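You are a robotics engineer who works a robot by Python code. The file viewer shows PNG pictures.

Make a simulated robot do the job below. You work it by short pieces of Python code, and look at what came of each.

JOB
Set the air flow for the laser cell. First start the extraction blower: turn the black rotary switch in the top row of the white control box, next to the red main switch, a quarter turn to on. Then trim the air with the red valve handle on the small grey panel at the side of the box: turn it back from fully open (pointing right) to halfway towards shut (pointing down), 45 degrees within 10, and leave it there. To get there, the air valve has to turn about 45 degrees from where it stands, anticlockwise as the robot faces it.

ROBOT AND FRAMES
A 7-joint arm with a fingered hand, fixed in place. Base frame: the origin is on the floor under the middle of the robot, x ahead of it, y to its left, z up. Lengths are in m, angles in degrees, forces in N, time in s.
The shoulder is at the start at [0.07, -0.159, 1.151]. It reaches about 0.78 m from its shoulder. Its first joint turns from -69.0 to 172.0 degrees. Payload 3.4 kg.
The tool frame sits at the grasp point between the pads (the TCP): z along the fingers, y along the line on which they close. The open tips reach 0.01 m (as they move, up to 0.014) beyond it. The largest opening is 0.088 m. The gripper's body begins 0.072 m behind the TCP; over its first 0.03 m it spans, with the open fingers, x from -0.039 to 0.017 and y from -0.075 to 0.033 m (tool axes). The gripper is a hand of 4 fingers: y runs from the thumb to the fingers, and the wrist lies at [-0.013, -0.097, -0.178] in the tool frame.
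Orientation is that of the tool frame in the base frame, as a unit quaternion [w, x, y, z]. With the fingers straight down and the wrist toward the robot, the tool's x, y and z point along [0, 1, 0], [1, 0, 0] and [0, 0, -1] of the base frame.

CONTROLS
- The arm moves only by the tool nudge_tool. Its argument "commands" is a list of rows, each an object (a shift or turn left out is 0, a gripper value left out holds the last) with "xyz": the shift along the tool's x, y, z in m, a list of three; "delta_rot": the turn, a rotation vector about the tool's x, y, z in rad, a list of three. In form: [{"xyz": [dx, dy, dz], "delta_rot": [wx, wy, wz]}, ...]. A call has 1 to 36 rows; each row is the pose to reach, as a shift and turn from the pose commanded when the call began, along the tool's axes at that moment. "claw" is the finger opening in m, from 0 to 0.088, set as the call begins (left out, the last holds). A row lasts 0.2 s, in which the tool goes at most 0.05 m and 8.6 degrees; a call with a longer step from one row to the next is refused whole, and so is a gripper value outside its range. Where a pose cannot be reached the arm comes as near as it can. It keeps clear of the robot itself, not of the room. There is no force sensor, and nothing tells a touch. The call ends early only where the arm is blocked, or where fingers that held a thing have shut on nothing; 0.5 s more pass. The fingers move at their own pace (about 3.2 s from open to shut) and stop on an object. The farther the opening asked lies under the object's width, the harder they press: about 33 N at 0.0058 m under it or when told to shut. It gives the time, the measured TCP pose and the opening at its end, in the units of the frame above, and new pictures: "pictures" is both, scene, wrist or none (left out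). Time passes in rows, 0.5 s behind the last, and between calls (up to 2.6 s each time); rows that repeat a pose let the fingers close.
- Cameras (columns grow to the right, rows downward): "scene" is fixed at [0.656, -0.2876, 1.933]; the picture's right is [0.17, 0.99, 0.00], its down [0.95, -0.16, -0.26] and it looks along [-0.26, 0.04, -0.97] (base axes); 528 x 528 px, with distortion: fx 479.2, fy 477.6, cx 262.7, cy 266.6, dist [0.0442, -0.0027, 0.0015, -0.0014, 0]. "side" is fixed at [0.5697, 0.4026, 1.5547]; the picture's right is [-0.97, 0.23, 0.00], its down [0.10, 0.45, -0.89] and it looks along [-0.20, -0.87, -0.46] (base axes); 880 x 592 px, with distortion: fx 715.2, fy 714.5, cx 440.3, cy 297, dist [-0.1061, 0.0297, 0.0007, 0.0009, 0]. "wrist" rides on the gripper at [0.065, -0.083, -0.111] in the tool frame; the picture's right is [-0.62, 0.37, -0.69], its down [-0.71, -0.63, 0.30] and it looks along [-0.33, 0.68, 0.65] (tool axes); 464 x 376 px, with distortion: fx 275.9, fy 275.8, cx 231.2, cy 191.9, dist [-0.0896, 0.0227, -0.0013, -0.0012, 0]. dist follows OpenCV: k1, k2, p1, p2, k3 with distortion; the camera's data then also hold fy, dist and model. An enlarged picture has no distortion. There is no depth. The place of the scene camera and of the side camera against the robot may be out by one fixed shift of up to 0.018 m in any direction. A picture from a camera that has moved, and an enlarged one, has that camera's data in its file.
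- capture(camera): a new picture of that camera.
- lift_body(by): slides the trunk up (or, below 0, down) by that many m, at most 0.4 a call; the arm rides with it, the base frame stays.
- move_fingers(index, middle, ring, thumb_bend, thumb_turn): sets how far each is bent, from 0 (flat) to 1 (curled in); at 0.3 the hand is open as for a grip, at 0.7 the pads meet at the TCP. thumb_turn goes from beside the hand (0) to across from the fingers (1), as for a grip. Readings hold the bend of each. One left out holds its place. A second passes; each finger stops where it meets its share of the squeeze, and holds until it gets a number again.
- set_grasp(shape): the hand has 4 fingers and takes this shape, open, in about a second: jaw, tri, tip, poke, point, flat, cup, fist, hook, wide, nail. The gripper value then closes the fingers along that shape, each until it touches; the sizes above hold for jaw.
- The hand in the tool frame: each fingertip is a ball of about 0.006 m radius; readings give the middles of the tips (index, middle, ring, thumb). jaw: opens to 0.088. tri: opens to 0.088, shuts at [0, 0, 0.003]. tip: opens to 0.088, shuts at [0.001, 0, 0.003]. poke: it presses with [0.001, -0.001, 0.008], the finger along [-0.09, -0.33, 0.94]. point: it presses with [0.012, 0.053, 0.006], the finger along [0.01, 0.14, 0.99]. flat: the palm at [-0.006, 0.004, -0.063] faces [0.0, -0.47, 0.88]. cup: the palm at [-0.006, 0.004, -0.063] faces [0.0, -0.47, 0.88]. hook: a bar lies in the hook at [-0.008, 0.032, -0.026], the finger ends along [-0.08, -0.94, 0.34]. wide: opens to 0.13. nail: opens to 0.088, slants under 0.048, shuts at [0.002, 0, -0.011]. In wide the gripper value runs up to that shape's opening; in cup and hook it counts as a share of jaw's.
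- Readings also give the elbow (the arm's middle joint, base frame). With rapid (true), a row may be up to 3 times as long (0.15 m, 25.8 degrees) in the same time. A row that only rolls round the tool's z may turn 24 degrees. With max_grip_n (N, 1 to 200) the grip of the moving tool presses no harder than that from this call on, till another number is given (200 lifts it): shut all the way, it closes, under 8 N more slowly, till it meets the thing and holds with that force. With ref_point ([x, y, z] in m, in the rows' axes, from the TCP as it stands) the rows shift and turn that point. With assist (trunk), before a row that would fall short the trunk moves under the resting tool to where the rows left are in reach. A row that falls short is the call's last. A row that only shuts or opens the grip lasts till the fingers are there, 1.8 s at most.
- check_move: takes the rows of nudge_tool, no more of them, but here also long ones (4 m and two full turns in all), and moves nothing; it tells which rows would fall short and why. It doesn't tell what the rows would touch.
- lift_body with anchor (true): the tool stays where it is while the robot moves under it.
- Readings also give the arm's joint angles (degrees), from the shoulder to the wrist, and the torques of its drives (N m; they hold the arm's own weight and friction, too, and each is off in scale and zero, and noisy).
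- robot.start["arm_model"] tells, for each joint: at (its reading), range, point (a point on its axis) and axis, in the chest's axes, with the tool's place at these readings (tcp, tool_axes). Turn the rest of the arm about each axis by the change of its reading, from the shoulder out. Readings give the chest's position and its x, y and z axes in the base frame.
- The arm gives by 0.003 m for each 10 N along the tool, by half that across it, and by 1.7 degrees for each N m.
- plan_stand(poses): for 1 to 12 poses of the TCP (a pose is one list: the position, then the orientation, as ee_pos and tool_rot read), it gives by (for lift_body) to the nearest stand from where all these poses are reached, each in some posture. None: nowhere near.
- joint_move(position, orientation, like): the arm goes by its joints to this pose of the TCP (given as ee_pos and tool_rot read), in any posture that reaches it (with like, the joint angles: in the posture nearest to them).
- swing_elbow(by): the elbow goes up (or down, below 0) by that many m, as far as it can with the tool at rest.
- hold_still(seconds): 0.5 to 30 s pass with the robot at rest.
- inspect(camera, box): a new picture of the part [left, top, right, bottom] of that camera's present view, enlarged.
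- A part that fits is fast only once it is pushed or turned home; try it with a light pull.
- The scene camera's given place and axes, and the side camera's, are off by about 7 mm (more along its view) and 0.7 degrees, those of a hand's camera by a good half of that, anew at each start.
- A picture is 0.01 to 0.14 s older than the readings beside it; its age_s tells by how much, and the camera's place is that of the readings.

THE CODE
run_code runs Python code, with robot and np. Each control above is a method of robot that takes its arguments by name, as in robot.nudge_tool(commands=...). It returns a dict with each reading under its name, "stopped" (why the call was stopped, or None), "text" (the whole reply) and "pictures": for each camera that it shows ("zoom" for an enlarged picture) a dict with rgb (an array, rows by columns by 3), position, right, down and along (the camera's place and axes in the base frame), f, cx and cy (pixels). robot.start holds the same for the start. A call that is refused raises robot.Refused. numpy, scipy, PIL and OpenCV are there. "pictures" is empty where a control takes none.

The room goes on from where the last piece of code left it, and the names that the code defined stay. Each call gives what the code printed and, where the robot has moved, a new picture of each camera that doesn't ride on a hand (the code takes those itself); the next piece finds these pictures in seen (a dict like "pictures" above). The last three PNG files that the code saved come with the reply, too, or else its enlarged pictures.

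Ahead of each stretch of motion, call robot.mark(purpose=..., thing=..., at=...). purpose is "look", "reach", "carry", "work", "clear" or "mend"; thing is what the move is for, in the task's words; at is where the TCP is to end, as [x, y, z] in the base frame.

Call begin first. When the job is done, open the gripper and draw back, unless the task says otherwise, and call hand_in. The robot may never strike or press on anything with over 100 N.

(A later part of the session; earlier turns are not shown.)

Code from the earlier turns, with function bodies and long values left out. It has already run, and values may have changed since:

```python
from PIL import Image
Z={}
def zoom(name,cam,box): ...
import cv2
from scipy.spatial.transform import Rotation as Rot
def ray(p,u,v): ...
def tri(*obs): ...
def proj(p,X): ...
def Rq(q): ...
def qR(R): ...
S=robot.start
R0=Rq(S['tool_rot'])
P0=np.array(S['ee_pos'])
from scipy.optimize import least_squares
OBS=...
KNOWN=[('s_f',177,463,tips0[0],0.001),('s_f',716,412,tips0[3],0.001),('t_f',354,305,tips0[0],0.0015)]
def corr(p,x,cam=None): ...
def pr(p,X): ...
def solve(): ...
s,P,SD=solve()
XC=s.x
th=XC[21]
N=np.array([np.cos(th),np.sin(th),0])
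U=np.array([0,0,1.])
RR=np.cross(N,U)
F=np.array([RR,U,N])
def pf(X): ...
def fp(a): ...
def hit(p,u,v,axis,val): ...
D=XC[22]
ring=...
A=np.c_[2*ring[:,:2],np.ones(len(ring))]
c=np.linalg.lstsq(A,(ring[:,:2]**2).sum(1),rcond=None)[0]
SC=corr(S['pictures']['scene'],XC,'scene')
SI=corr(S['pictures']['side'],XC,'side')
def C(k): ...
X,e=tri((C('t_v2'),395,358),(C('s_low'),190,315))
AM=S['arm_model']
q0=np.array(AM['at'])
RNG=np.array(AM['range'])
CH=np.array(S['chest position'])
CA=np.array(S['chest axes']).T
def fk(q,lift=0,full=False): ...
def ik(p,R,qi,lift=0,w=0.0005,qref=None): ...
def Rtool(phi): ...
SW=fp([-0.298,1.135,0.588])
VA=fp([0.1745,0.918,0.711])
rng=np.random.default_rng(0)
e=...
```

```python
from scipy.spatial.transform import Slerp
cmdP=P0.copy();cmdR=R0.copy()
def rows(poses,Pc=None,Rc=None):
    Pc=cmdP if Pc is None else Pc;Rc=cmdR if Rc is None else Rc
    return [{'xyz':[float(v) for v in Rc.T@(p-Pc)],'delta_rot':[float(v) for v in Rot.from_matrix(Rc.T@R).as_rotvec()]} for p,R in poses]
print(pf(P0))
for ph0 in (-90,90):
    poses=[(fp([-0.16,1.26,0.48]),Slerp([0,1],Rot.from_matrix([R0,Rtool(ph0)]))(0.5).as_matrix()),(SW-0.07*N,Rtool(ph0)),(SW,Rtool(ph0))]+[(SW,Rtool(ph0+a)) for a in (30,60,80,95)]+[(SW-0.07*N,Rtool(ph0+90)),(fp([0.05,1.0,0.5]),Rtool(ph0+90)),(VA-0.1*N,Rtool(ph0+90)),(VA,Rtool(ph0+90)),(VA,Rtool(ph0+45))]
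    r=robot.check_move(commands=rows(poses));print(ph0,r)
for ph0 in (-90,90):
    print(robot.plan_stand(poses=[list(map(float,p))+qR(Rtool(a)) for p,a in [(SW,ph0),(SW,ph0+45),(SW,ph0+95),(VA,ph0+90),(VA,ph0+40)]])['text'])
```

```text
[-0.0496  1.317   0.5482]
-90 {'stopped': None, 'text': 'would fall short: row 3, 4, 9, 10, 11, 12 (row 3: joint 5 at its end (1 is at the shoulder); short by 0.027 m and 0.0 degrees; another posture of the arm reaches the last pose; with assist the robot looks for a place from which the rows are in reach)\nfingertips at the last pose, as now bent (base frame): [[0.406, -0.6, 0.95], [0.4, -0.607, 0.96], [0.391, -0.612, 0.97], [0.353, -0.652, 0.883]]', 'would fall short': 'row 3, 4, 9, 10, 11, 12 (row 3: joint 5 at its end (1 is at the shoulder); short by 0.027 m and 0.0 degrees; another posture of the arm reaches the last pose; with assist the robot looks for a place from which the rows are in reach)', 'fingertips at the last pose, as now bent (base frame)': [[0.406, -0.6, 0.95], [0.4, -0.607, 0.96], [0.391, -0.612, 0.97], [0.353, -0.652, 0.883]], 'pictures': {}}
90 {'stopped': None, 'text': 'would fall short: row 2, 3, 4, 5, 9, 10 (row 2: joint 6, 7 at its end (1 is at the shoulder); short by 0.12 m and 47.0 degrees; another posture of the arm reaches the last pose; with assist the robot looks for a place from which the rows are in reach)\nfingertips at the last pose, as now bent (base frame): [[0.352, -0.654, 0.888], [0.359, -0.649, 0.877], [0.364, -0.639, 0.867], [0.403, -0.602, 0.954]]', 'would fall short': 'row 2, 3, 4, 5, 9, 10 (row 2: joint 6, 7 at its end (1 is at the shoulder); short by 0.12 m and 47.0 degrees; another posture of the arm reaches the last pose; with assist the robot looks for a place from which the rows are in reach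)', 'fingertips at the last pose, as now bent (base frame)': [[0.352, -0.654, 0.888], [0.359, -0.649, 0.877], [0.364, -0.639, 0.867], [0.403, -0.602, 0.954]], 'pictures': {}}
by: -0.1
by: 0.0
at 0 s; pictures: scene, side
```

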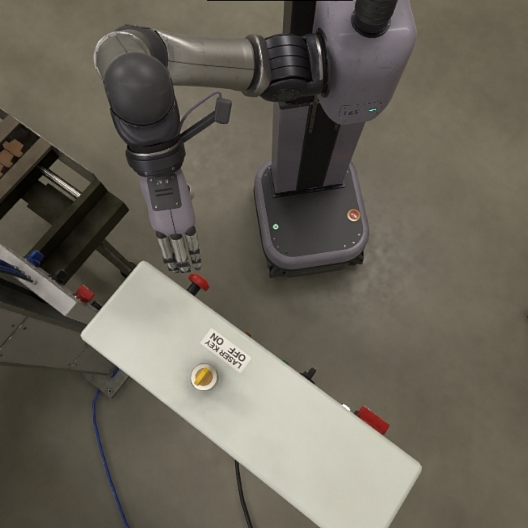

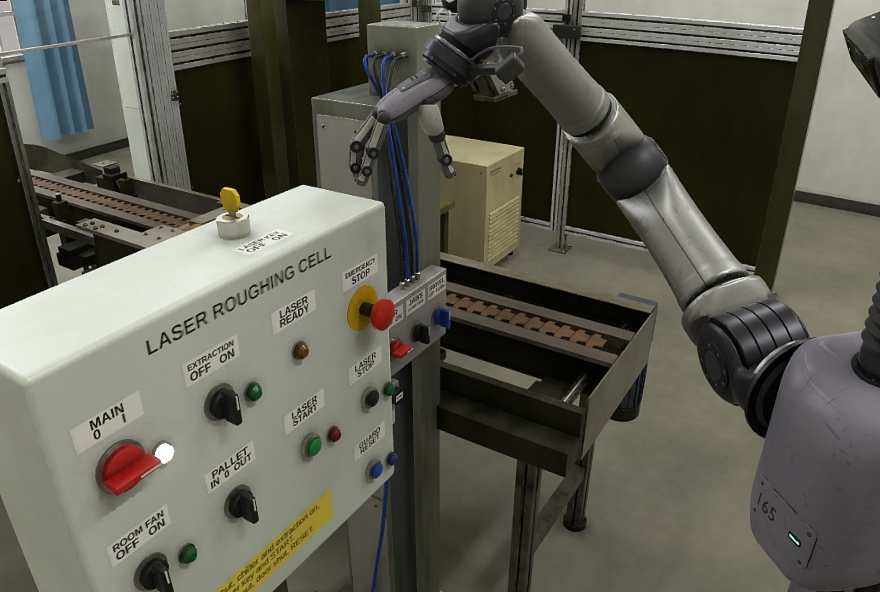

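```python
AX=np.array(AM['axis']);AX/=np.linalg.norm(AX,axis=1)[:,None];PT=np.array(AM['point']);TA=np.array(AM['tool_axes']).T;TC=np.array(AM['tcp'])
KS=[np.array([[0,-a[2],a[1]],[a[2],0,-a[0]],[-a[1],a[0],0]]) for a in AX];K2=[k@k for k in KS];I3=np.eye(3)
def fkj(q,lift=0):
    R=CA.copy();t=CH+[0,0,lift];pts=np.zeros((7,3));ax=np.zeros((7,3));d=np.radians(q-q0)
    for i in range(7):
        pts[i]=R@PT[i]+t;ax[i]=R@AX[i]
        Ri=I3+np.sin(d[i])*KS[i]+(1-np.cos(d[i]))*K2[i]
        t=R@(PT[i]-Ri@PT[i])+t;R=R@Ri
    T=R@TC+t
    return T,R@TA,np.r_[np.cross(ax,T-pts).T,ax.T],pts
def ikn(p,R,q,lift=0,it=30):
    q=q.copy()
    for _ in range(it):
        T,Rt,J,pts=fkj(q,lift);e=np.r_[p-T,cv2.Rodrigues(R@Rt.T)[0].ravel()]
        if np.linalg.norm(e)<1e-4: return q,True
        dq=J.T@np.linalg.solve(J@J.T+1e-5*np.eye(6),e);m=np.abs(dq).max()
        q+=np.degrees(dq*min(1,0.4/m))
    return q,False
def wrap(q): return (q-RNG.mean(1)+180)%360-180+RNG.mean(1)
def margin(q): return np.minimum(q-RNG[:,0],RNG[:,1]-q).min()
def manifold(p,R,lift):
    for k in range(50):
        q,ok=ikn(p,R,rng.uniform(RNG[:,0],RNG[:,1]),lift,60);q=wrap(q)
        if ok and margin(q)>0: break
    out=[];pv=None
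    for k in range(110):
        T,Rt,J,pts=fkj(q,lift);nv=np.linalg.svd(J)[2][-1]
        if pv is not None and nv@pv<0: nv=-nv
        pv=nv
        for fl in (0,1):
            for fs in (0,1):
                a=q.copy()
                if fl: a[4]+=180;a[5]*=-1;a[6]+=180
                if fs: a[0]+=180;a[1]=180-a[1];a[2]+=180
                a=wrap(a)
                if margin(a)>0: out.append((a,pts[3]))
        q,ok=ikn(p,R,q+nv*9,lift)
    return out
for lift in (0,-0.15,-0.3):
    print('LIFT',lift)
    for nm,p,ph in [('sw',SW,-90),('sw',SW,-45),('sw',SW,3),('va',VA,0),('va',VA,-48)]:
        m=manifold(p,Rtool(ph),lift)
        for sg in (-1,1):
            mm=[x for x in m if x[0][5]*sg>0 and x[0][1]<88]
            if mm:
                a,e=max(mm,key=lambda x:margin(x[0]));print(nm,ph,sg,np.round(a),round(margin(a)),np.round(e,2))
```

```text
LIFT 0
sw -90 1 [ 137.   36.   29.  113.    7.   62. -139.] 31 [ 0.25 -0.31  1.31]
sw -45 -1 [ 56.  48. 119. 108. 135. -68.  40.] 28 [ 0.25 -0.35  1.04]
sw -45 1 [  76.   52.   93.  108.  -38.   77. -130.] 36 [ 0.26 -0.36  1.1 ]
sw 3 -1 [ 53.  31. 121.  90. 111. -89.  84.] 26 [ 0.28 -0.28  1.01]
sw 3 1 [ 53.  31. 121.  90. -69.  89. -96.] 26 [ 0.28 -0.28  1.01]
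va 0 -1 [  46.   13.  -67.   66.  -92.  -78. -133.] 36 [ 0.25 -0.25  0.96]
va 0 1 [ 46.  13. -67.  66.  88.  78.  47.] 36 [ 0.25 -0.25  0.96]
va -48 -1 [  4.  86. 111.  67. 102. -85. 138.] 30 [ 0.08 -0.44  1.1 ]
va -48 1 [  11.   19. -104.   67.  111.   64.   21.] 42 [ 0.12 -0.28  0.9 ]
LIFT -0.15
sw -90 -1 [ 153.   37.   36.  106. -149.  -48.   19.] 15 [ 0.19 -0.31  1.2 ]
sw -90 1 [ 85.  47. 124. 106.  18.  70. 148.] 23 [ 0.28 -0.35  1.  ]
sw -45 -1 [ 66.  41. 135. 107. 155. -63.  14.] 9 [ 0.28 -0.33  0.93]
sw -45 1 [ 131.   45.   53.  107.   -5.   76. -120.] 37 [ 0.24 -0.34  1.13]
sw 3 -1 [ 75.  34. 118.  93. 129. -87.  72.] 28 [ 0.31 -0.29  0.95]
sw 3 1 [  75.   34.  118.   93.  -51.   87. -108.] 28 [ 0.31 -0.29  0.95]
va 0 -1 [  17.   11. -111.   94.  -63.  -30. -116.] 34 [ 0.16 -0.24  0.75]
va 0 1 [  17.   11. -111.   94.  117.   30.   64.] 34 [ 0.16 -0.24  0.75]
va -48 -1 [  20.   21. -103.   91.  -92.  -62. -128.] 44 [ 0.16 -0.28  0.77]
va -48 1 [  20.   21. -103.   91.   88.   62.   52.] 44 [ 0.16 -0.28  0.77]
LIFT -0.3
sw -90 -1 [ 134.   41.   83.   82. -131.  -59.  -30.] 33 [ 0.24 -0.32  1.01]
sw -90 1 [116.  39. 111.  82.  37.  68. 138.] 34 [ 0.28 -0.31  0.96]
sw -45 -1 [ 163.   19.   23.   92. -157.  -52.   75.] 7 [ 0.17 -0.24  1.1 ]
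sw -45 1 [ 135.   42.   70.   92.   10.   62. -141.] 31 [ 0.23 -0.33  1.  ]
sw 3 -1 [ 91.  27. 124.  81. 139. -77.  59.] 23 [ 0.33 -0.26  0.87]
sw 3 1 [  99.   30.  112.   81.  -33.   82. -115.] 33 [ 0.32 -0.28  0.9 ]
va 0 -1 [  45.   16. -109.  105. -118.  -43.  -76.] 38 [ 0.26 -0.26  0.67]
va 0 1 [  45.   16. -109.  105.   62.   43.  104.] 38 [ 0.26 -0.26  0.67]
va -48 -1 [  46.   30. -107.   98. -119.  -76. -109.] 39 [ 0.24 -0.32  0.7 ]
va -48 1 [  46.   30. -107.   98.   61.   76.   71.] 39 [ 0.24 -0.32  0.7 ]
at 0 s; pictures: none, as the robot has not moved
```

```python
def track(q,poses,lift,n=12):
    out=[];T,Rt,_,_=fkj(q,lift)
    for p,R in poses:
        sl=Slerp([0,1],Rot.from_matrix([Rt,R]));mn=999
        for s_ in np.linspace(0,1,n+1)[1:]:
            q,ok=ikn(T+(p-T)*s_,sl(s_).as_matrix(),q,lift);mn=min(mn,margin(q))
        T,Rt=p,R;out.append((q.copy(),mn,fkj(q,lift)[3][3]))
    return out
for lift in (0,-0.1,-0.2,-0.28):
    print('LIFT',lift)
    m=[x for x in manifold(SW-0.06*N,Rtool(-90),lift) if x[0][5]>0 and x[0][1]<88 and x[0][6]<0 and x[0][0]>60]
    for q7 in (-160,-140):
        if not m: continue
        a,e=min(m,key=lambda x:abs(x[0][6]-q7));print(' start',np.round(a),np.round(e,2))
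        for q,mn,e in track(a,[(SW,Rtool(-90)),(SW,Rtool(5)),(SW-.08*N,Rtool(0)),(fp([0.1,.95,.53]),Rtool(0)),(VA,Rtool(0)),(VA,Rtool(-48))],lift):
            print('     ',np.round(q),round(mn),np.round(pf(e),2))
```

```text
LIFT 0
 start [ 120.   48.   56.  123.    6.   76. -160.] [ 0.25 -0.35  1.24]
      [ 120.   51.   54.  113.    4.   64. -160.] 12 [0.08 1.23 0.43]
      [ 86.  35.  76.  89. -37. 111. -78.] 4 [-0.01  1.12  0.43]
      [ 87.  33.  73. 103. -39. 121. -91.] -6 [-0.02  1.13  0.43]
      [ 66.  87.  41. 115. -63. 130. -40.] -15 [0.24 1.12 0.37]
      [ 61.  73.  44.  66. -37. 105.  -5.] -12 [0.19 1.08 0.4 ]
      [ 75.  84.  31.  67. -69.  91. -41.] 11 [0.23 1.11 0.38]
 start [ 138.   34.   34.  123.   12.   73. -141.] [ 0.25 -0.3   1.31]
      [ 137.   37.   31.  113.    7.   62. -141.] 22 [0.05 1.3  0.4 ]
      [ 97.  31.  60.  89. -23. 116. -69.] -1 [-0.03  1.16  0.43]
      [100.  28.  58. 103. -24. 127. -79.] -12 [-0.04  1.18  0.42]
      [ 90.  82.  14. 115. -58. 134. -36.] -22 [0.22 1.12 0.39]
      [ 71.  69.  27.  66. -27. 108.   0.] -16 [0.17 1.09 0.41]
      [ 90.  71.  -2.  67. -49. 101. -34.] 7 [0.19 1.12 0.41]
LIFT -0.1
 start [ 148.   40.   43.  119.   26.   65. -158.] [ 0.21 -0.32  1.23]
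      [ 145.   42.   40.  110.   22.   55. -159.] 13 [0.08 1.22 0.39]
      [107.  35.  65.  93. -21. 109. -78.] 6 [-0.01  1.11  0.43]
      [110.  32.  65. 107. -20. 120. -89.] -5 [-0.02  1.12  0.42]
      [101. 127.  36. 133. -83.  87. -54.] -11 [0.33 1.   0.22]
      [116. 106.  28.  87. -70.  80. -26.] 14 [0.29 1.   0.32]
      [  96.  112.   51.   86. -100.   58.  -45.] 35 [0.31 1.02 0.29]
 start [ 160.   24.   26.  119.   29.   56. -139.] [ 0.18 -0.26  1.29]
      [ 156.   27.   22.  110.   22.   48. -140.] 10 [0.06 1.27 0.34]
      [116.  30.  52.  93.  -9. 111. -69.] 4 [-0.02  1.14  0.41]
      [120.  27.  53. 107.  -7. 122. -78.] -7 [-0.03  1.16  0.4 ]
      [157.  66. -50. 133. -48. 135. -32.] -20 [0.21 1.13 0.39]
      [159.  81. -40.  87. -46.  99. -14.] -17 [0.24 1.07 0.38]
      [147.  67. -49.  86. -56.  96. -36.] 12 [0.2  1.12 0.39]
LIFT -0.2
 start [ 168.   26.   31.  109.   46.   46. -160.] [ 0.15 -0.27  1.2 ]
      [ 162.   28.   28.  100.   42.   39. -162.] 3 [0.08 1.18 0.32]
      [126.  30.  56.  90.  -5. 102. -78.] 10 [-0.    1.08  0.4 ]
      [130.  28.  58. 104.  -1. 112. -86.] 3 [-0.    1.1   0.39]
      [123. 153.  51. 147. -73.  47. -71.] -7 [0.3  0.8  0.13]
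      [137. 129.  48. 100. -85.  42. -41.] -4 [0.29 0.82 0.26]
      [ 108.  124.   68.   95. -118.   31.  -35.] 19 [0.32 0.9  0.25]
 start [ 168.   26.   31.  109.   46.   46. -160.] [ 0.15 -0.27  1.2 ]
      [ 162.   28.   28.  100.   42.   39. -162.] 3 [0.08 1.18 0.32]
      [126.  30.  56.  90.  -5. 102. -78.] 10 [-0.    1.08  0.4 ]
      [130.  28.  58. 104.  -1. 112. -86.] 3 [-0.    1.1   0.39]
      [123. 153.  51. 147. -73.  47. -71.] -7 [0.3  0.8  0.13]
      [137. 129.  48. 100. -85.  42. -41.] -4 [0.29 0.82 0.26]
      [ 108.  124.   68.   95. -118.   31.  -35.] 19 [0.32 0.9  0.25]
LIFT -0.28
at 0 s; pictures: none, as the robot has not moved
```

```python
def Rg(phi,tilt,tx=0): return Rtool(phi)@Rot.from_rotvec([0,np.radians(tilt),0]).as_matrix()@Rot.from_rotvec([np.radians(tx),0,0]).as_matrix()
HP=np.array([[0.005,0.055,0.008],[-0.023,0.056,0.006],[0,-0.056,0.007],[0.065,-0.083,-0.111],[-0.013,-0.097,-0.178]])
def jpath(qa,qb,lift=0,n=10):
    Ta=fkj(qa,lift)[0];Tb=fkj(qb,lift)[0];d=(Tb-Ta)/np.linalg.norm(Tb-Ta)
    for s_ in np.linspace(0,1,n+1):
        T,R,J,pts=fkj(qa+(qb-qa)*s_,lift);h=(F@(T[:,None]+R@HP.T)).T
        print('   %.1f'%s_,np.round(pf(T),3),'dev %.3f'%np.linalg.norm(np.cross(T-Ta,d)),'maxn %.3f minz %.3f'%(h[:,2].max(),h[:,1].min()),'zdir',np.round(pf(R[:,2]),2),'elb',np.round(pf(pts[3]),2))
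lift=0
for tilt in (0,12):
    m=[x for x in manifold(SW-0.06*N,Rg(-90,tilt),lift) if x[0][5]>0 and x[0][1]<88 and x[0][6]<0 and x[0][0]>50]
    a,e=min(m,key=lambda x:abs(x[0][6]+160));print('tilt',tilt,' start',np.round(a),np.round(e,2))
    for q,mn,e in track(a,[(SW,Rg(-90,tilt)),(SW,Rg(-45,tilt)),(SW,Rg(5,tilt)),(SW-.04*N,Rg(0,tilt))],lift):
        print('     ',np.round(q),round(mn),np.round(pf(e),2))
    jpath(q0,a)
```

```text
tilt 0  start [ 122.   47.   54.  123.    7.   76. -159.] [ 0.25 -0.35  1.24]
      [ 121.   50.   52.  113.    4.   64. -159.] 13 [0.08 1.24 0.43]
      [ 103.   48.   61.  108.  -27.   86. -115.] 17 [0.05 1.18 0.44]
      [ 87.  35.  74.  89. -36. 111. -77.] 4 [-0.02  1.13  0.43]
      [ 88.  35.  72.  97. -37. 116. -85.] -1 [-0.01  1.13  0.43]
   0.0 [-0.051  1.316  0.545] dev 0.000 maxn 0.601 minz 1.308 zdir [-0. -1.  0.] elb [0.2  1.29 0.36]
   0.1 [-0.128  1.309  0.539] dev 0.040 maxn 0.581 minz 1.294 zdir [-0.09 -0.98  0.18] elb [0.19 1.29 0.37]
   0.2 [-0.2    1.303  0.523] dev 0.079 maxn 0.547 minz 1.281 zdir [-0.27 -0.91  0.3 ] elb [0.17 1.29 0.38]
   0.3 [-0.262  1.3    0.501] dev 0.117 maxn 0.519 minz 1.273 zdir [-0.48 -0.8   0.37] elb [0.16 1.29 0.38]
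   0.4 [-0.313  1.3    0.482] dev 0.151 maxn 0.511 minz 1.269 zdir [-0.66 -0.63  0.41] elb [0.15 1.29 0.39]
   0.5 [-0.35   1.298  0.472] dev 0.172 maxn 0.507 minz 1.256 zdir [-0.77 -0.44  0.46] elb [0.13 1.29 0.4 ]
   0.6 [-0.371  1.289  0.475] dev 0.177 maxn 0.512 minz 1.223 zdir [-0.78 -0.27  0.57] elb [0.12 1.28 0.4 ]
   0.7 [-0.378  1.268  0.489] dev 0.160 maxn 0.524 minz 1.188 zdir [-0.68 -0.15  0.71] elb [0.11 1.27 0.41]
   0.8 [-0.368  1.233  0.508] dev 0.122 maxn 0.537 minz 1.149 zdir [-0.5  -0.09  0.86] elb [0.09 1.27 0.42]
   0.9 [-0.341  1.186  0.523] dev 0.066 maxn 0.543 minz 1.107 zdir [-0.25 -0.06  0.97] elb [0.08 1.26 0.42]
   1.0 [-0.298  1.135  0.528] dev 0.000 maxn 0.536 minz 1.070 zdir [-0. -0.  1.] elb [0.07 1.24 0.43]
tilt 12  start [ 123.   50.   60.  121.   21.   70. -162.] [ 0.24 -0.36  1.25]
      [ 122.   52.   58.  112.   20.   59. -165.] 7 [0.09 1.24 0.43]
      [ 102.   56.   67.  112.  -23.   73. -114.] 12 [0.09 1.18 0.44]
      [ 85.  42.  76.  96. -42. 102. -71.] 13 [0.02 1.12 0.44]
      [ 86.  43.  74. 105. -42. 105. -80.] 10 [0.02 1.13 0.44]
   0.0 [-0.051  1.316  0.545] dev 0.000 maxn 0.601 minz 1.308 zdir [-0. -1.  0.] elb [0.2  1.29 0.36]
   0.1 [-0.127  1.312  0.533] dev 0.042 maxn 0.575 minz 1.296 zdir [-0.11 -0.98  0.16] elb [0.19 1.29 0.37]
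   0.2 [-0.198  1.311  0.511] dev 0.086 maxn 0.534 minz 1.287 zdir [-0.3  -0.92  0.26] elb [0.18 1.29 0.38]
   0.3 [-0.259  1.314  0.486] dev 0.130 maxn 0.505 minz 1.283 zdir [-0.52 -0.8   0.31] elb [0.16 1.29 0.38]
   0.4 [-0.307  1.319  0.466] dev 0.168 maxn 0.495 minz 1.285 zdir [-0.7  -0.63  0.33] elb [0.15 1.29 0.39]
   0.5 [-0.342  1.323  0.459] dev 0.192 maxn 0.492 minz 1.280 zdir [-0.8  -0.45  0.39] elb [0.14 1.28 0.4 ]
   0.6 [-0.364  1.316  0.466] dev 0.196 maxn 0.500 minz 1.251 zdir [-0.81 -0.3   0.51] elb [0.13 1.28 0.4 ]
   0.7 [-0.372  1.293  0.485] dev 0.177 maxn 0.517 minz 1.217 zdir [-0.71 -0.22  0.67] elb [0.11 1.27 0.41]
   0.8 [-0.364  1.251  0.507] dev 0.135 maxn 0.534 minz 1.178 zdir [-0.52 -0.21  0.83] elb [0.1  1.26 0.41]
   0.9 [-0.339  1.195  0.524] dev 0.073 maxn 0.541 minz 1.134 zdir [-0.27 -0.22  0.94] elb [0.09 1.26 0.42]
   1.0 [-0.298  1.135  0.528] dev 0.000 maxn 0.539 minz 1.094 zdir [-0.   -0.21  0.98] elb [0.08 1.25 0.43]
at 0 s; pictures: none, as the robot has not moved
```

```python
CT=np.array([-0.002,0,0.004]);TILT=11
def gp(c,phi,tilt,back=0):
    R=Rg(phi,tilt);return fp(c)-back*N-R@CT,R
swc=np.array([-0.298,1.135,0.5905])
p,R=gp(swc,-90,TILT,0.08)
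m=[x for x in manifold(p,R,0) if x[0][5]>0 and x[0][1]<88 and x[0][6]<0 and x[0][0]>50]
qa,e=min(m,key=lambda x:abs(x[0][6]+155));print(np.round(qa),e)
jpath(q0,qa)
for q,mn,e in track(qa,[gp(swc,-90,TILT),gp(swc,-45,TILT),gp(swc,5,TILT),gp(swc,0,TILT,.05)],0):
    print('     ',np.round(q),round(mn),np.round(pf(e),2))
```

```text
[ 129.   45.   53.  125.   22.   73. -155.] [ 0.2459 -0.3411  1.2699]
   0.0 [-0.051  1.316  0.545] dev 0.000 maxn 0.601 minz 1.308 zdir [-0. -1.  0.] elb [0.2  1.29 0.36]
   0.1 [-0.129  1.313  0.531] dev 0.044 maxn 0.573 minz 1.297 zdir [-0.11 -0.98  0.16] elb [0.19 1.29 0.37]
   0.2 [-0.201  1.312  0.506] dev 0.088 maxn 0.530 minz 1.288 zdir [-0.29 -0.92  0.26] elb [0.17 1.3  0.37]
   0.3 [-0.263  1.313  0.478] dev 0.131 maxn 0.496 minz 1.284 zdir [-0.51 -0.81  0.3 ] elb [0.16 1.3  0.38]
   0.4 [-0.312  1.317  0.454] dev 0.168 maxn 0.482 minz 1.283 zdir [-0.69 -0.65  0.32] elb [0.15 1.3  0.38]
   0.5 [-0.348  1.318  0.443] dev 0.192 maxn 0.475 minz 1.280 zdir [-0.79 -0.48  0.38] elb [0.14 1.3  0.39]
   0.6 [-0.371  1.31   0.447] dev 0.196 maxn 0.480 minz 1.249 zdir [-0.81 -0.33  0.49] elb [0.12 1.29 0.4 ]
   0.7 [-0.379  1.285  0.463] dev 0.176 maxn 0.495 minz 1.214 zdir [-0.72 -0.25  0.65] elb [0.11 1.29 0.4 ]
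   0.8 [-0.371  1.244  0.484] dev 0.134 maxn 0.511 minz 1.174 zdir [-0.53 -0.23  0.81] elb [0.09 1.28 0.41]
   0.9 [-0.343  1.19   0.501] dev 0.072 maxn 0.519 minz 1.130 zdir [-0.28 -0.23  0.93] elb [0.08 1.28 0.41]
   1.0 [-0.298  1.134  0.506] dev 0.000 maxn 0.517 minz 1.091 zdir [-0.   -0.19  0.98] elb [0.07 1.27 0.42]
      [ 127.   49.   51.  112.   19.   58. -159.] 13 [0.08 1.26 0.42]
      [ 107.   53.   59.  112.  -22.   75. -111.] 17 [0.08 1.19 0.44]
      [ 89.  40.  70.  96. -38. 105. -70.] 10 [0.01 1.14 0.44]
      [ 91.  40.  69. 106. -39. 110. -79.] 5 [0.01 1.14 0.44]
at 0 s; pictures: none, as the robot has not moved
```

```python
qb=q0+(qa-q0)*0.94
T,R,_,_=fkj(qb)
def show(r):
    global last
    last=r
    Rm=Rq(r['tool_rot']);pm=np.array(r['ee_pos'])
    y=pf(Rm[:,1])
    print('stopped',r['stopped'],'t',r['t'],'tcp',pf(pm),'pinch',pf(pm+Rm@CT),'phi %.1f'%np.degrees(np.arctan2(y[0],y[1])),'z',pf(Rm[:,2]),'gap',r['finger_gap'])
    print('q',r['joint angles'],'tau',r['joint torques'],'elbow',pf(r['elbow']),'chest',r['chest position'])
    print('bend',r['bend'],'tips',r['fingertips']);print(np.array([pf(pm+Rm@np.array(t)) for t in r['fingertips']]))
robot.mark(purpose='reach',thing='black rotary extraction switch',at=[float(v) for v in gp(swc,-90,TILT)[0]])
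r=robot.set_grasp(shape='tri')
r=robot.joint_move(position=[float(v) for v in T],orientation=qR(R),like=[float(v) for v in qb]);show(r)
cmdP,cmdR=T.copy(),Rq(qR(R))
w=robot.capture(camera='wrist')['pictures']['wrist'];W1=w
Image.fromarray(w['rgb']).resize((928,752)).save('w1.png')
print(proj(corr(w,XC,'wrist'),P['swBot']))
```

```text
stopped None t 5.2 tcp [-0.328   1.167   0.5045] pinch [-0.3283  1.168   0.5088] phi -78.1 z [-0.1684 -0.2267  0.9593] gap 0.0862
q [134.6, 44.4, 49.6, 122.1, 16.7, 62.1, -141.8] tau [10.06, -2.76, 5.24, -2.35, -0.44, 0.29, -0.01] elbow [0.07   1.2886 0.4063] chest [0.0005, -0.0021, 1.1503]
bend [0.31, 0.3, 0.95, 0.3, 0.97] tips [[0.0072, 0.0495, 0.0023], [-0.0075, 0.0493, 0.0025], [-0.0211, -0.006, -0.0474], [0.0001, -0.0501, 0.0016]]
[[-0.3777  1.1698  0.4988]
 [-0.375   1.1837  0.5028]
 [-0.3106  1.1966  0.4651]
 [-0.2796  1.1563  0.5121]]
[107.556  314.1793]
at 5 s; pictures: scene, side, w1.png
```

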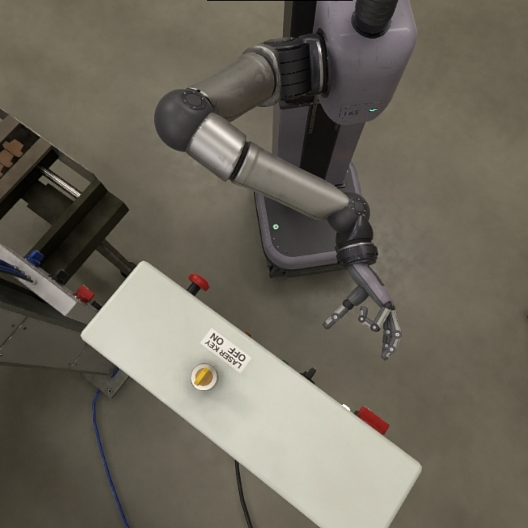

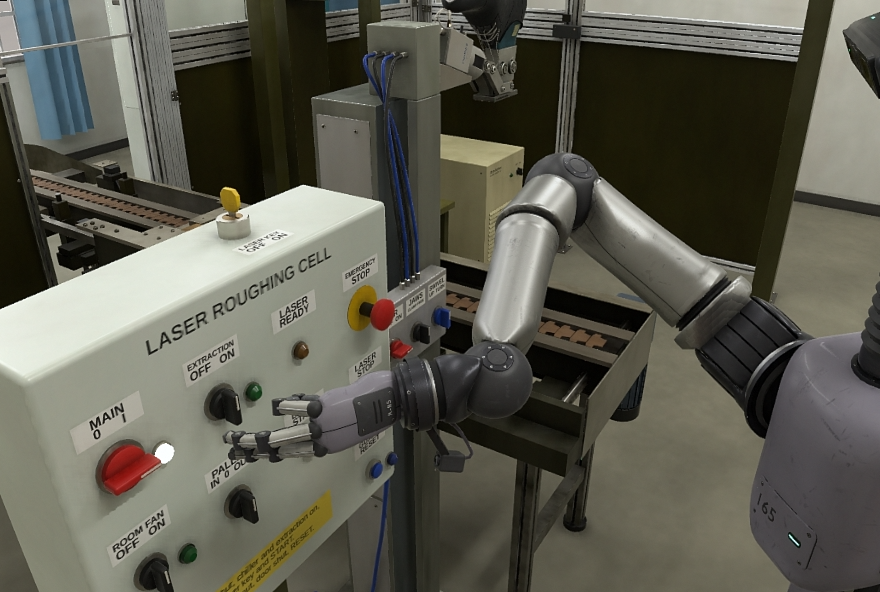

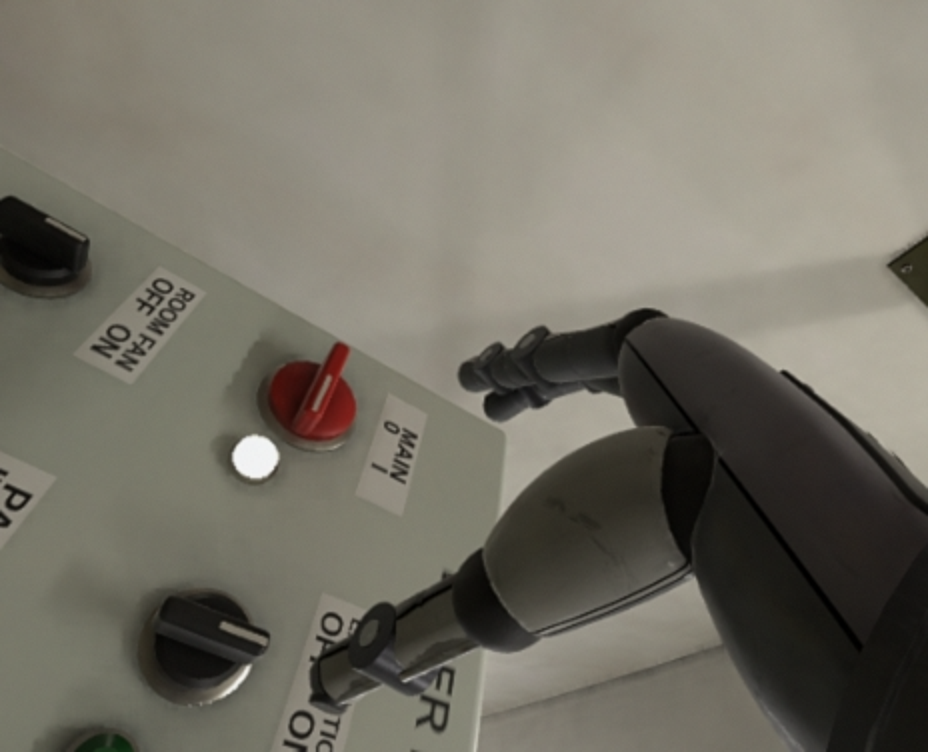

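```python
L1=last
zoom('w1_sw','wrist',[60,280,180,370])
zoom('w1_m','wrist',[140,160,280,270])
zoom('t1_f','scene',[312,280,412,380])
tips1=[np.array(L1['ee_pos'])+Rq(L1['tool_rot'])@np.array(t) for t in L1['fingertips']]
for t in tips1: print(proj(C('w1_sw'),t),proj(C('w1_m'),t),proj(C('t1_f'),t))
```

```text
[ 678.946  -336.7069] [331.2445  85.3871] [400.8343 393.9294]
[ 724.146  -281.0335] [372.8143 136.589 ] [397.9104 395.8526]
[943.5655 -38.2203] [574.6113 359.9009] [291.2402 155.6782]
[436.5242 200.9545] [108.2927 579.8665] [ 94.9759 242.001 ]
at 5 s; pictures: w1_sw.png, w1_m.png, t1_f.png
```

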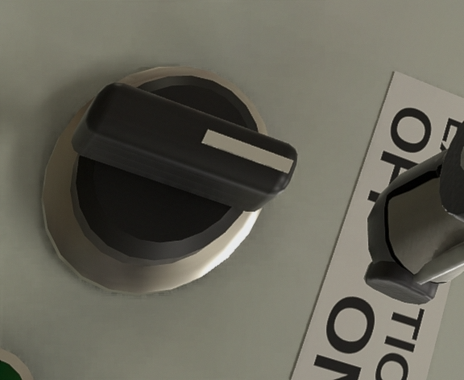

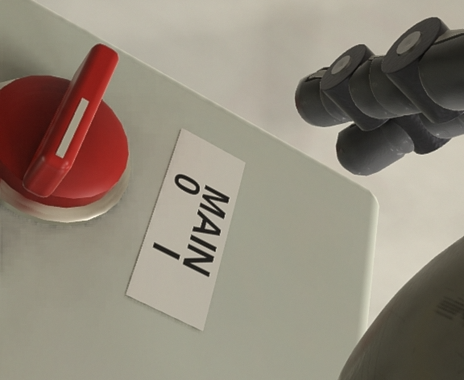

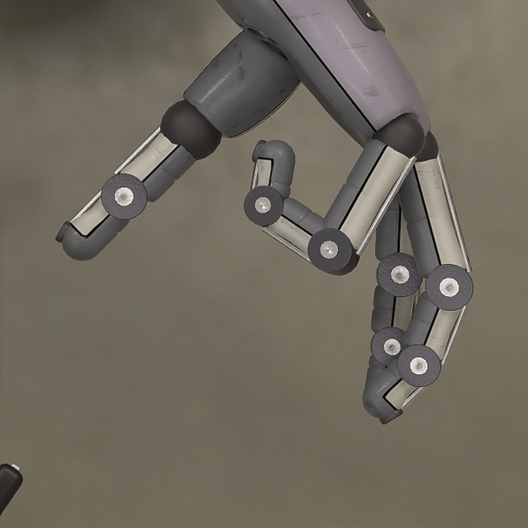

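```python
for k in Z: Z[k]['cam']={'s':'side','t':'scene','w':'wrist'}[k[0]]
OBS['swTop'].append(('w1_sw',291,167));OBS['swBot'].append(('w1_sw',204,136));OBS['xBL'].append(('w1_sw',394,71))
OBS['mTL']=[('s_main',169,228),('w1_m',246,162)]
OBS['mTR']=[('s_main',488,47),('w1_m',203,330)]
OBS['mBR']=[('s_main',512,151),('w1_m',126,294)]
OBS['mBL']=[('s_main',201,338),('w1_m',181,129)]
OBS['vEnd']=[('s_v2',583,289),('t_v2',231,171)];OBS['vMid']=[('s_v2',511,345),('t_v2',290,213)]
KNOWN+=[('t1_f',82,240,tips1[3],.0008),('t1_f',276,159,tips1[2],.0008),('t1_f',384,397,tips1[1],.0008),
        ('w1_m',320,100,tips1[0],.0005),('w1_m',362,150,tips1[1],.0005),('w1_sw',417,228,tips1[3],.0008)]
s,P,SD=solve();XC=s.x
print(s.cost,len(s.fun));print(XC[:21].reshape(-1,3),np.degrees(XC[21]),XC[22])
for n in P: print(n,pf(P[n]),SD[n])
print(np.round(s.fun,1))
```

```text
27.930054231993385 180
[[-0.0014  0.0005 -0.0025]
 [-0.0064 -0.0043 -0.0157]
 [ 0.003   0.0011 -0.0035]
 [ 0.0078  0.0005 -0.0026]
 [ 0.0048 -0.0054 -0.0036]
 [ 0.006  -0.0051  0.0044]
 [-0.0084  0.0028  0.0008]] -44.878002800488325 0.6103018347798237
kA [-0.2172  1.2622  0.6575] [0.0005 0.0004 0.0005]
kB [-0.1473  1.2624  0.6581] [0.0005 0.0005 0.0005]
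kC [-0.1471  1.2623  0.6323] [0.0004 0.0004 0.0005]
kD [-0.2171  1.2622  0.6319] [0.0004 0.0004 0.0005]
xTL [-0.3371  1.1993  0.6088] [0.0006 0.0006 0.0004]
xTR [-0.2669  1.1994  0.6092] [0.0005 0.0004 0.0004]
xBR [-0.267   1.1733  0.6092] [0.0005 0.0004 0.0004]
xBL [-0.3369  1.1732  0.609 ] [0.0006 0.0004 0.0004]
eTL [-0.0966  1.1999  0.6099] [0.0005 0.0005 0.0006]
eTR [-0.0265  1.2     0.6102] [0.0005 0.0006 0.0006]
eBR [-0.0265  1.1741  0.6103] [0.0005 0.0006 0.0006]
eBL [-0.0966  1.174   0.6098] [0.0005 0.0005 0.0006]
rTL [-0.2166  1.1996  0.6094] [0.0005 0.0005 0.0005]
rTR [-0.1472  1.1997  0.6096] [0.0005 0.0005 0.0005]
rBR [-0.1467  1.1737  0.6097] [0.0005 0.0005 0.0005]
rBL [-0.2168  1.1736  0.6094] [0.0005 0.0005 0.0005]
swTop [-0.3019  1.1535  0.5809] [0.0005 0.0004 0.0003]
swBot [-0.3016  1.1367  0.5812] [0.0006 0.0004 0.0004]
vEnd [0.1901 0.9186 0.7077] [0.0018 0.0034 0.0031]
vMid [0.1736 0.9192 0.7071] [0.0017 0.0033 0.003 ]
bTop [0.2433 0.9354 0.7081] [0.0023 0.0044 0.0039]
uTop [0.3125 0.9365 0.7078] [0.0026 0.0049 0.0041]
mTL [-0.4573  1.1991  0.608 ] [0.0007 0.0006 0.0006]
mTR [-0.3875  1.1993  0.6082] [0.0006 0.0005 0.0005]
mBR [-0.3873  1.1731  0.6084] [0.0007 0.0005 0.0005]
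mBL [-0.4571  1.1726  0.6087] [0.0007 0.0006 0.0006]
[-0.4 -0.3  0.1 -0.6  0.2 -0.1 -0.1  0.3  0.3  0.1 -0.   0.6 -0.1 -0.1
 -0.1  0.2 -0.5  0.2  0.2 -0.7 -0.3  0.7 -1.1 -0.2  0.2  0.1  1.6 -0.5
  0.1  0.3 -0.1  0.1 -0.5 -0.1 -0.6  0.5  0.4 -0.4  0.4 -1.3 -0.2 -0.3
 -0.1 -0.2 -0.1 -0.   0.2  0.2  0.1 -0.1  0.   0.2 -0.2  0.1 -0.1 -0.2
  0.3 -0.   0.2 -0.1  0.6 -0.7 -0.4  0.2 -0.   0.9 -0.3  0.2 -0.6  0.6
  0.1 -0.4 -0.5 -0.5  0.1  0.2 -0.7  0.2 -0.4  0.6  0.8 -0.5  0.3 -0.3
  0.3 -1.1 -0.7 -0.  -0.   0.  -0.  -0.   0.1 -0.   0.   0.2 -0.   0.
 -0.  -0.  -0.   0.  -0.  -0.  -0.   0.4  0.3  0.7 -0.1  0.3  0.2  0.4
 -0.   0.2  0.1  0.2 -0.   0.   0.   0.1  0.7  0.9  0.2  0.9  0.  -0.7
  1.   0.2  1.1 -1.  -0.3 -0.8  1.1 -0.2  1.   0.1  0.3 -1.3 -0.3  0.1
 -0.4 -0.8 -0.6 -2.   0.7  0.3 -0.5  1.   0.1 -0.3  2.2 -2.5 -0.9  1.4
 -1.2  1.  -1.   0.3  0.1 -0.3  0.2 -0.   0.3 -0.   0.1  0.2 -0.3  0.
 -0.3  0.1  0.2 -0.3 -0.4 -0.1 -0.3 -0.3 -0.3 -0.5 -0.3  0.2]
at 5 s; pictures: none, as the robot has not moved
```

```python
CT=np.array([0,0,0.004]);swc=np.array([-0.3017,1.136,0.5895])
def ease(s): return s*s*(3-2*s)
def bez(pts,s):
    pts=[np.array(p,float) for p in pts]
    while len(pts)>1: pts=[a+(b-a)*s for a,b in zip(pts[:-1],pts[1:])]
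    return pts[0]
def slerp(Ra,Rb,s): return Slerp([0,1],Rot.from_matrix([Ra,Rb]))(min(1,max(0,s))).as_matrix()
pg,Rgr=gp(swc,-90,TILT)
n=13
app=[(bez([cmdP,pg-0.06*N,pg-0.045*N,pg],ease(k/n)),slerp(cmdR,Rgr,ease(min(1,k/(n-4))))) for k in range(1,n+1)]
for p,R in app: print(pf(p))
turn=[gp(swc,-90+95*ease(k/17),TILT) for k in range(1,18)]
print(robot.check_move(commands=rows(app+turn+[gp(swc,0,TILT,.05)]))['text'])
```

```text
[-0.326   1.1653  0.5058]
[-0.3227  1.1614  0.5087]
[-0.3182  1.1562  0.513 ]
[-0.3136  1.1507  0.5184]
[-0.3094  1.1458  0.5248]
[-0.3061  1.142   0.5321]
[-0.3039  1.1394  0.5404]
[-0.3026  1.1378  0.5495]
[-0.302   1.1371  0.5593]
[-0.3018  1.1368  0.5689]
[-0.3017  1.1368  0.5773]
[-0.3017  1.1368  0.5833]
[-0.3017  1.1368  0.5856]
every row is in reach
fingertips at the last pose, as now bent (base frame): [[0.597, -0.162, 1.185], [0.59, -0.175, 1.186], [0.541, -0.158, 1.13], [0.592, -0.168, 1.086]]
at 5 s; pictures: scene, side
```

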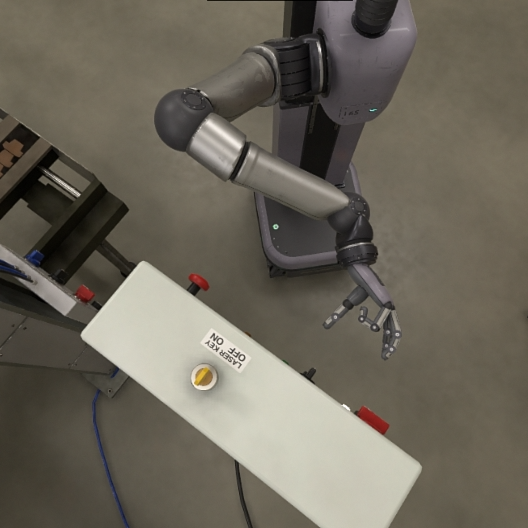

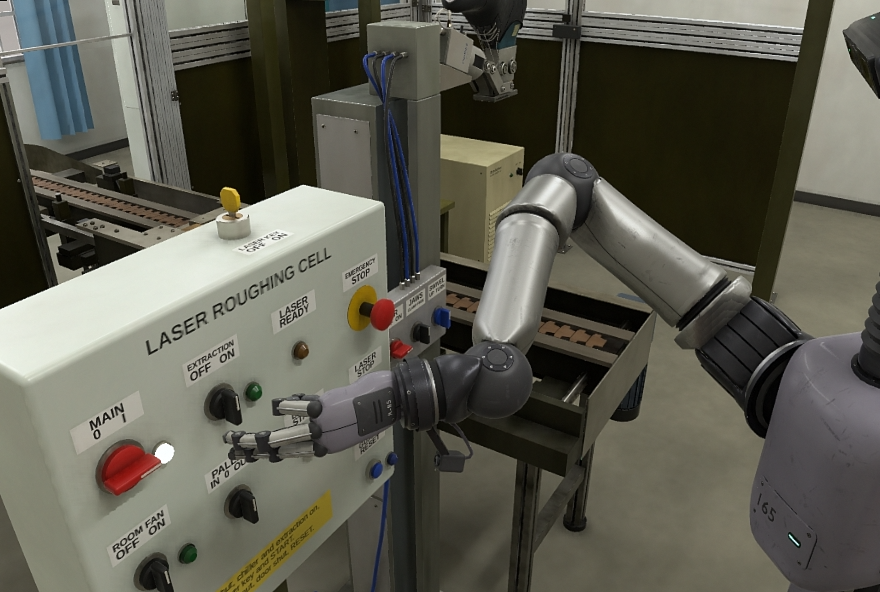

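```python
def go(poses,**kw):
    global cmdP,cmdR
    r=robot.nudge_tool(commands=rows(poses),**kw);show(r)
    if r['stopped'] is None: cmdP,cmdR=poses[-1][0].copy(),poses[-1][1].copy()
    else: print(r['text'])
    return r
r=go(app,claw=0.028)
zoom('w2','wrist',[160,130,320,260])
zoom('t2','scene',[280,335,350,405])
zoom('s2','side',[180,365,300,445])
```

```text
stopped None t 8.3 tcp [-0.3026  1.1364  0.5851] pinch [-0.3027  1.1356  0.589 ] phi -89.6 z [-0.0051 -0.1932  0.9811] gap 0.0258
q [134.1, 44.0, 42.1, 111.8, 20.3, 56.4, -152.0] tau [10.76, -2.47, 4.95, -2.19, -0.5, 0.21, 0.0] elbow [0.0712 1.2848 0.4061] chest [0.001, -0.0016, 1.1483]
bend [0.57, 0.58, 0.95, 0.58, 1.0] tips [[0.0063, 0.0201, 0.0042], [-0.0084, 0.02, 0.0029], [-0.0207, -0.0058, -0.0456], [-0.0001, -0.0205, 0.0036]]
[[-0.3228  1.1295  0.5879]
 [-0.3226  1.1442  0.5895]
 [-0.2965  1.1655  0.5444]
 [-0.2822  1.1357  0.5887]]
at 8 s; pictures: scene, side, w2.png, t2.png, s2.png
```

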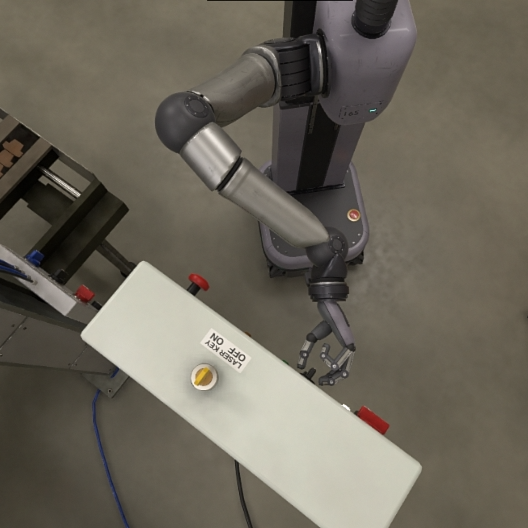

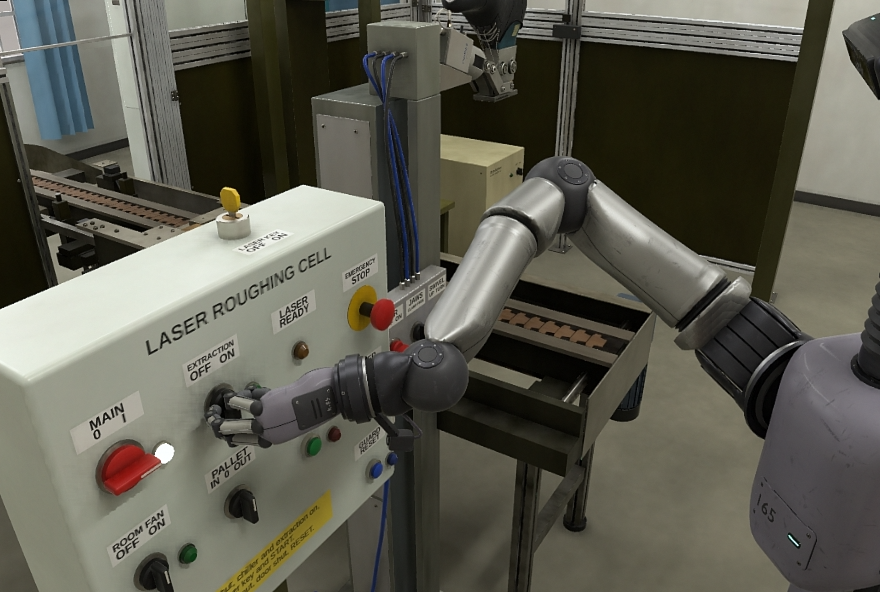

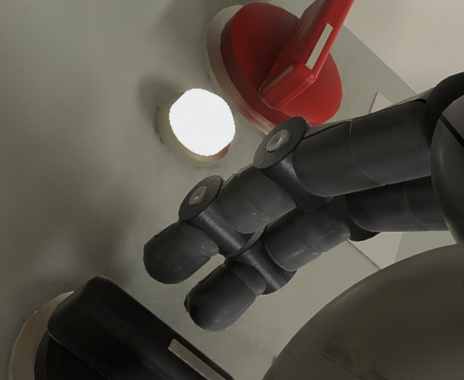

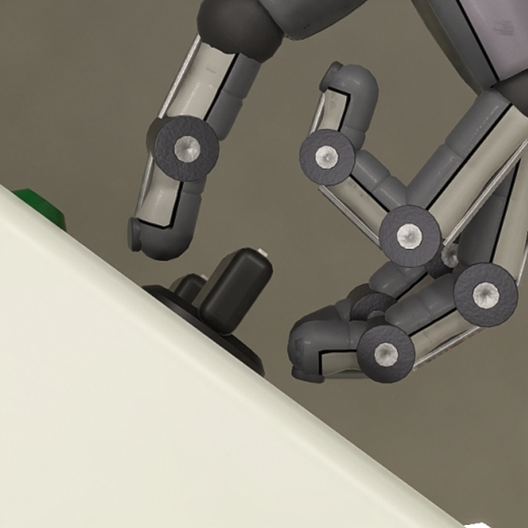

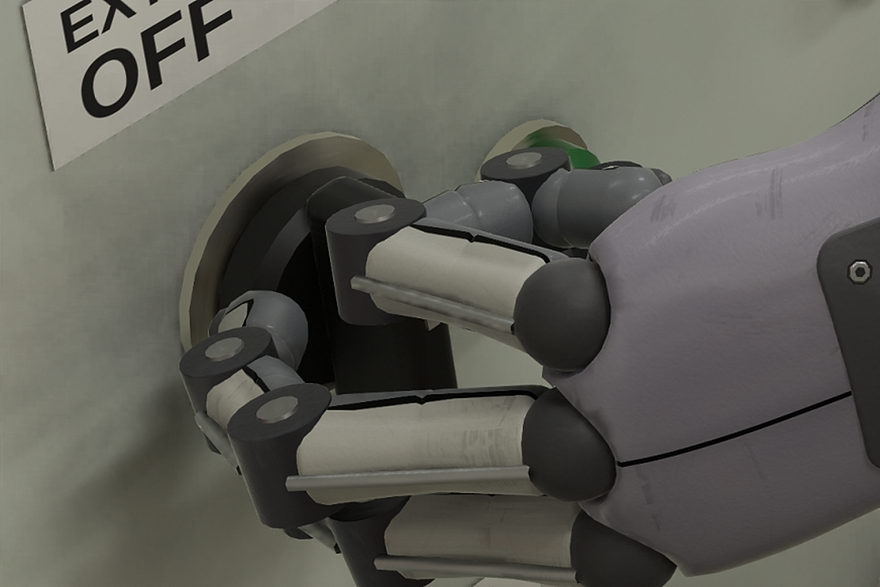

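```python
swc=np.array([-0.3015,1.136,0.5907])
robot.mark(purpose='work',thing='black rotary extraction switch',at=[float(v) for v in gp(swc,0,TILT)[0]])
r=go([gp(swc,-90,TILT)]*4,claw=0.0)
zoom('t3','scene',[280,335,350,405])
zoom('w3','wrist',[140,170,300,300])
```

```text
stopped None t 9.7 tcp [-0.3012  1.1361  0.5861] pinch [-0.3012  1.1353  0.59  ] phi -89.7 z [-0.0036 -0.1952  0.9808] gap 0.0017
q [134.1, 44.2, 41.9, 111.8, 20.1, 56.2, -152.0] tau [10.9, -2.35, 5.22, -2.66, -0.62, 0.36, -0.02] elbow [0.073  1.2837 0.41  ] chest [0.001, -0.0017, 1.1483]
bend [0.68, 0.69, 0.96, 0.69, 1.0] tips [[0.0061, 0.0074, 0.0044], [-0.009, 0.0067, 0.003], [-0.0207, -0.0067, -0.048], [-0.0006, -0.0079, 0.0018]]
[[-0.3087  1.1293  0.5892]
 [-0.3079  1.1444  0.5908]
 [-0.2943  1.1657  0.5431]
 [-0.2933  1.1363  0.588 ]]
at 10 s; pictures: scene, side, t3.png, w3.png
```

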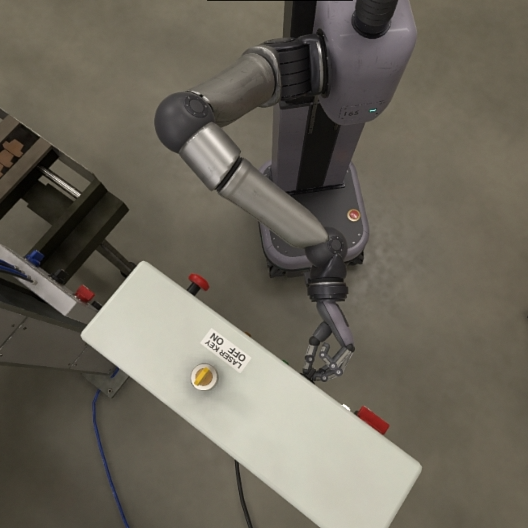

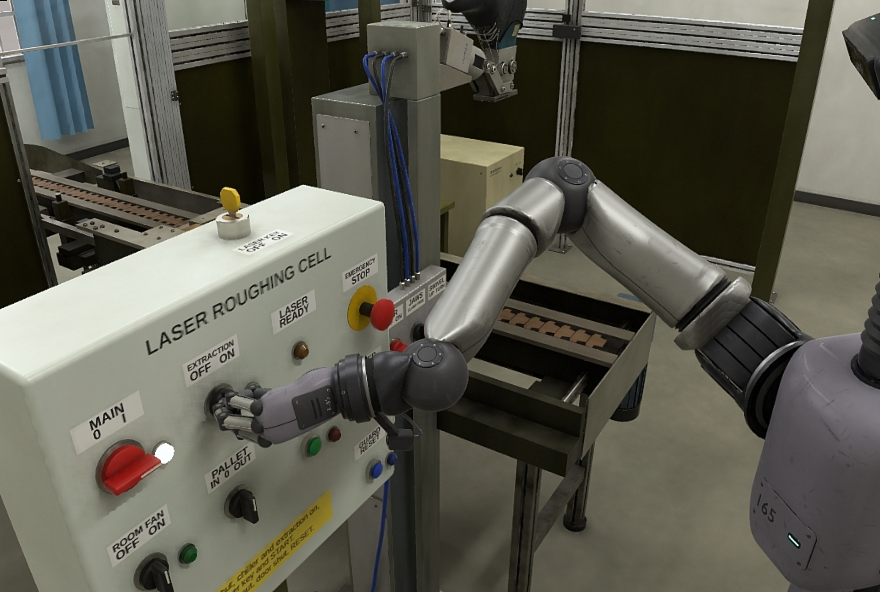

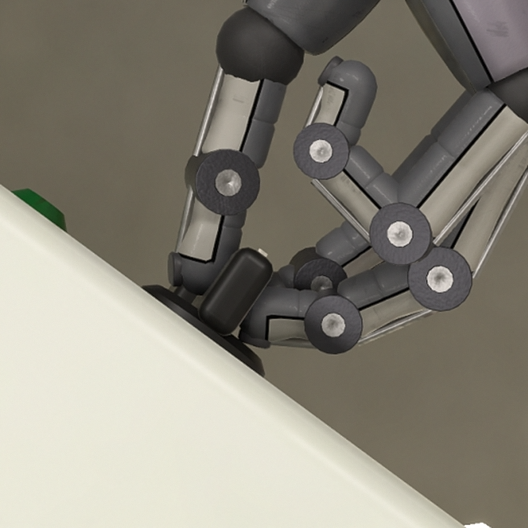

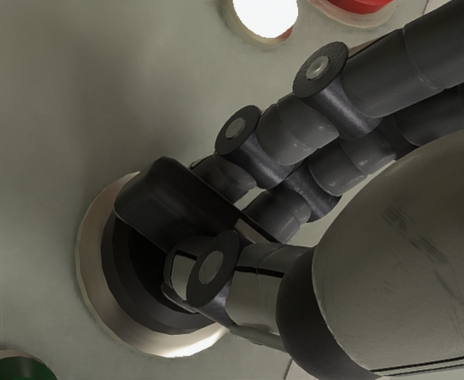

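```python
turn=[gp(swc,-90+93*(0.35*k/16+0.65*ease(k/16)),TILT) for k in range(1,17)]
r=go(turn)
zoom('t4','scene',[280,335,350,405])
zoom('w4','wrist',[140,170,300,300])
zoom('s4','side',[180,355,300,445])
```

```text
stopped None t 13.6 tcp [-0.3002  1.1368  0.5871] pinch [-0.3009  1.1368  0.5911] phi 3.0 z [-0.1913  0.007   0.9815] gap 0.0001
q [93.5, 39.4, 64.4, 96.5, -34.2, 106.1, -68.5] tau [13.41, -1.38, 6.35, -0.86, -0.99, -0.11, 0.12] elbow [0.0085 1.1556 0.4365] chest [-0.0001, -0.0025, 1.1527]
bend [0.7, 0.68, 1.0, 0.69, 1.0] tips [[0.0074, 0.0059, 0.0046], [-0.007, 0.0078, 0.0035], [-0.0215, -0.0044, -0.0548], [-0.0018, -0.0087, 0.0024]]
[[-0.308   1.1431  0.5903]
 [-0.2936  1.1442  0.5919]
 [-0.2688  1.1309  0.5374]
 [-0.2993  1.128   0.5898]]
at 14 s; pictures: scene, side, t4.png, w4.png, s4.png
```

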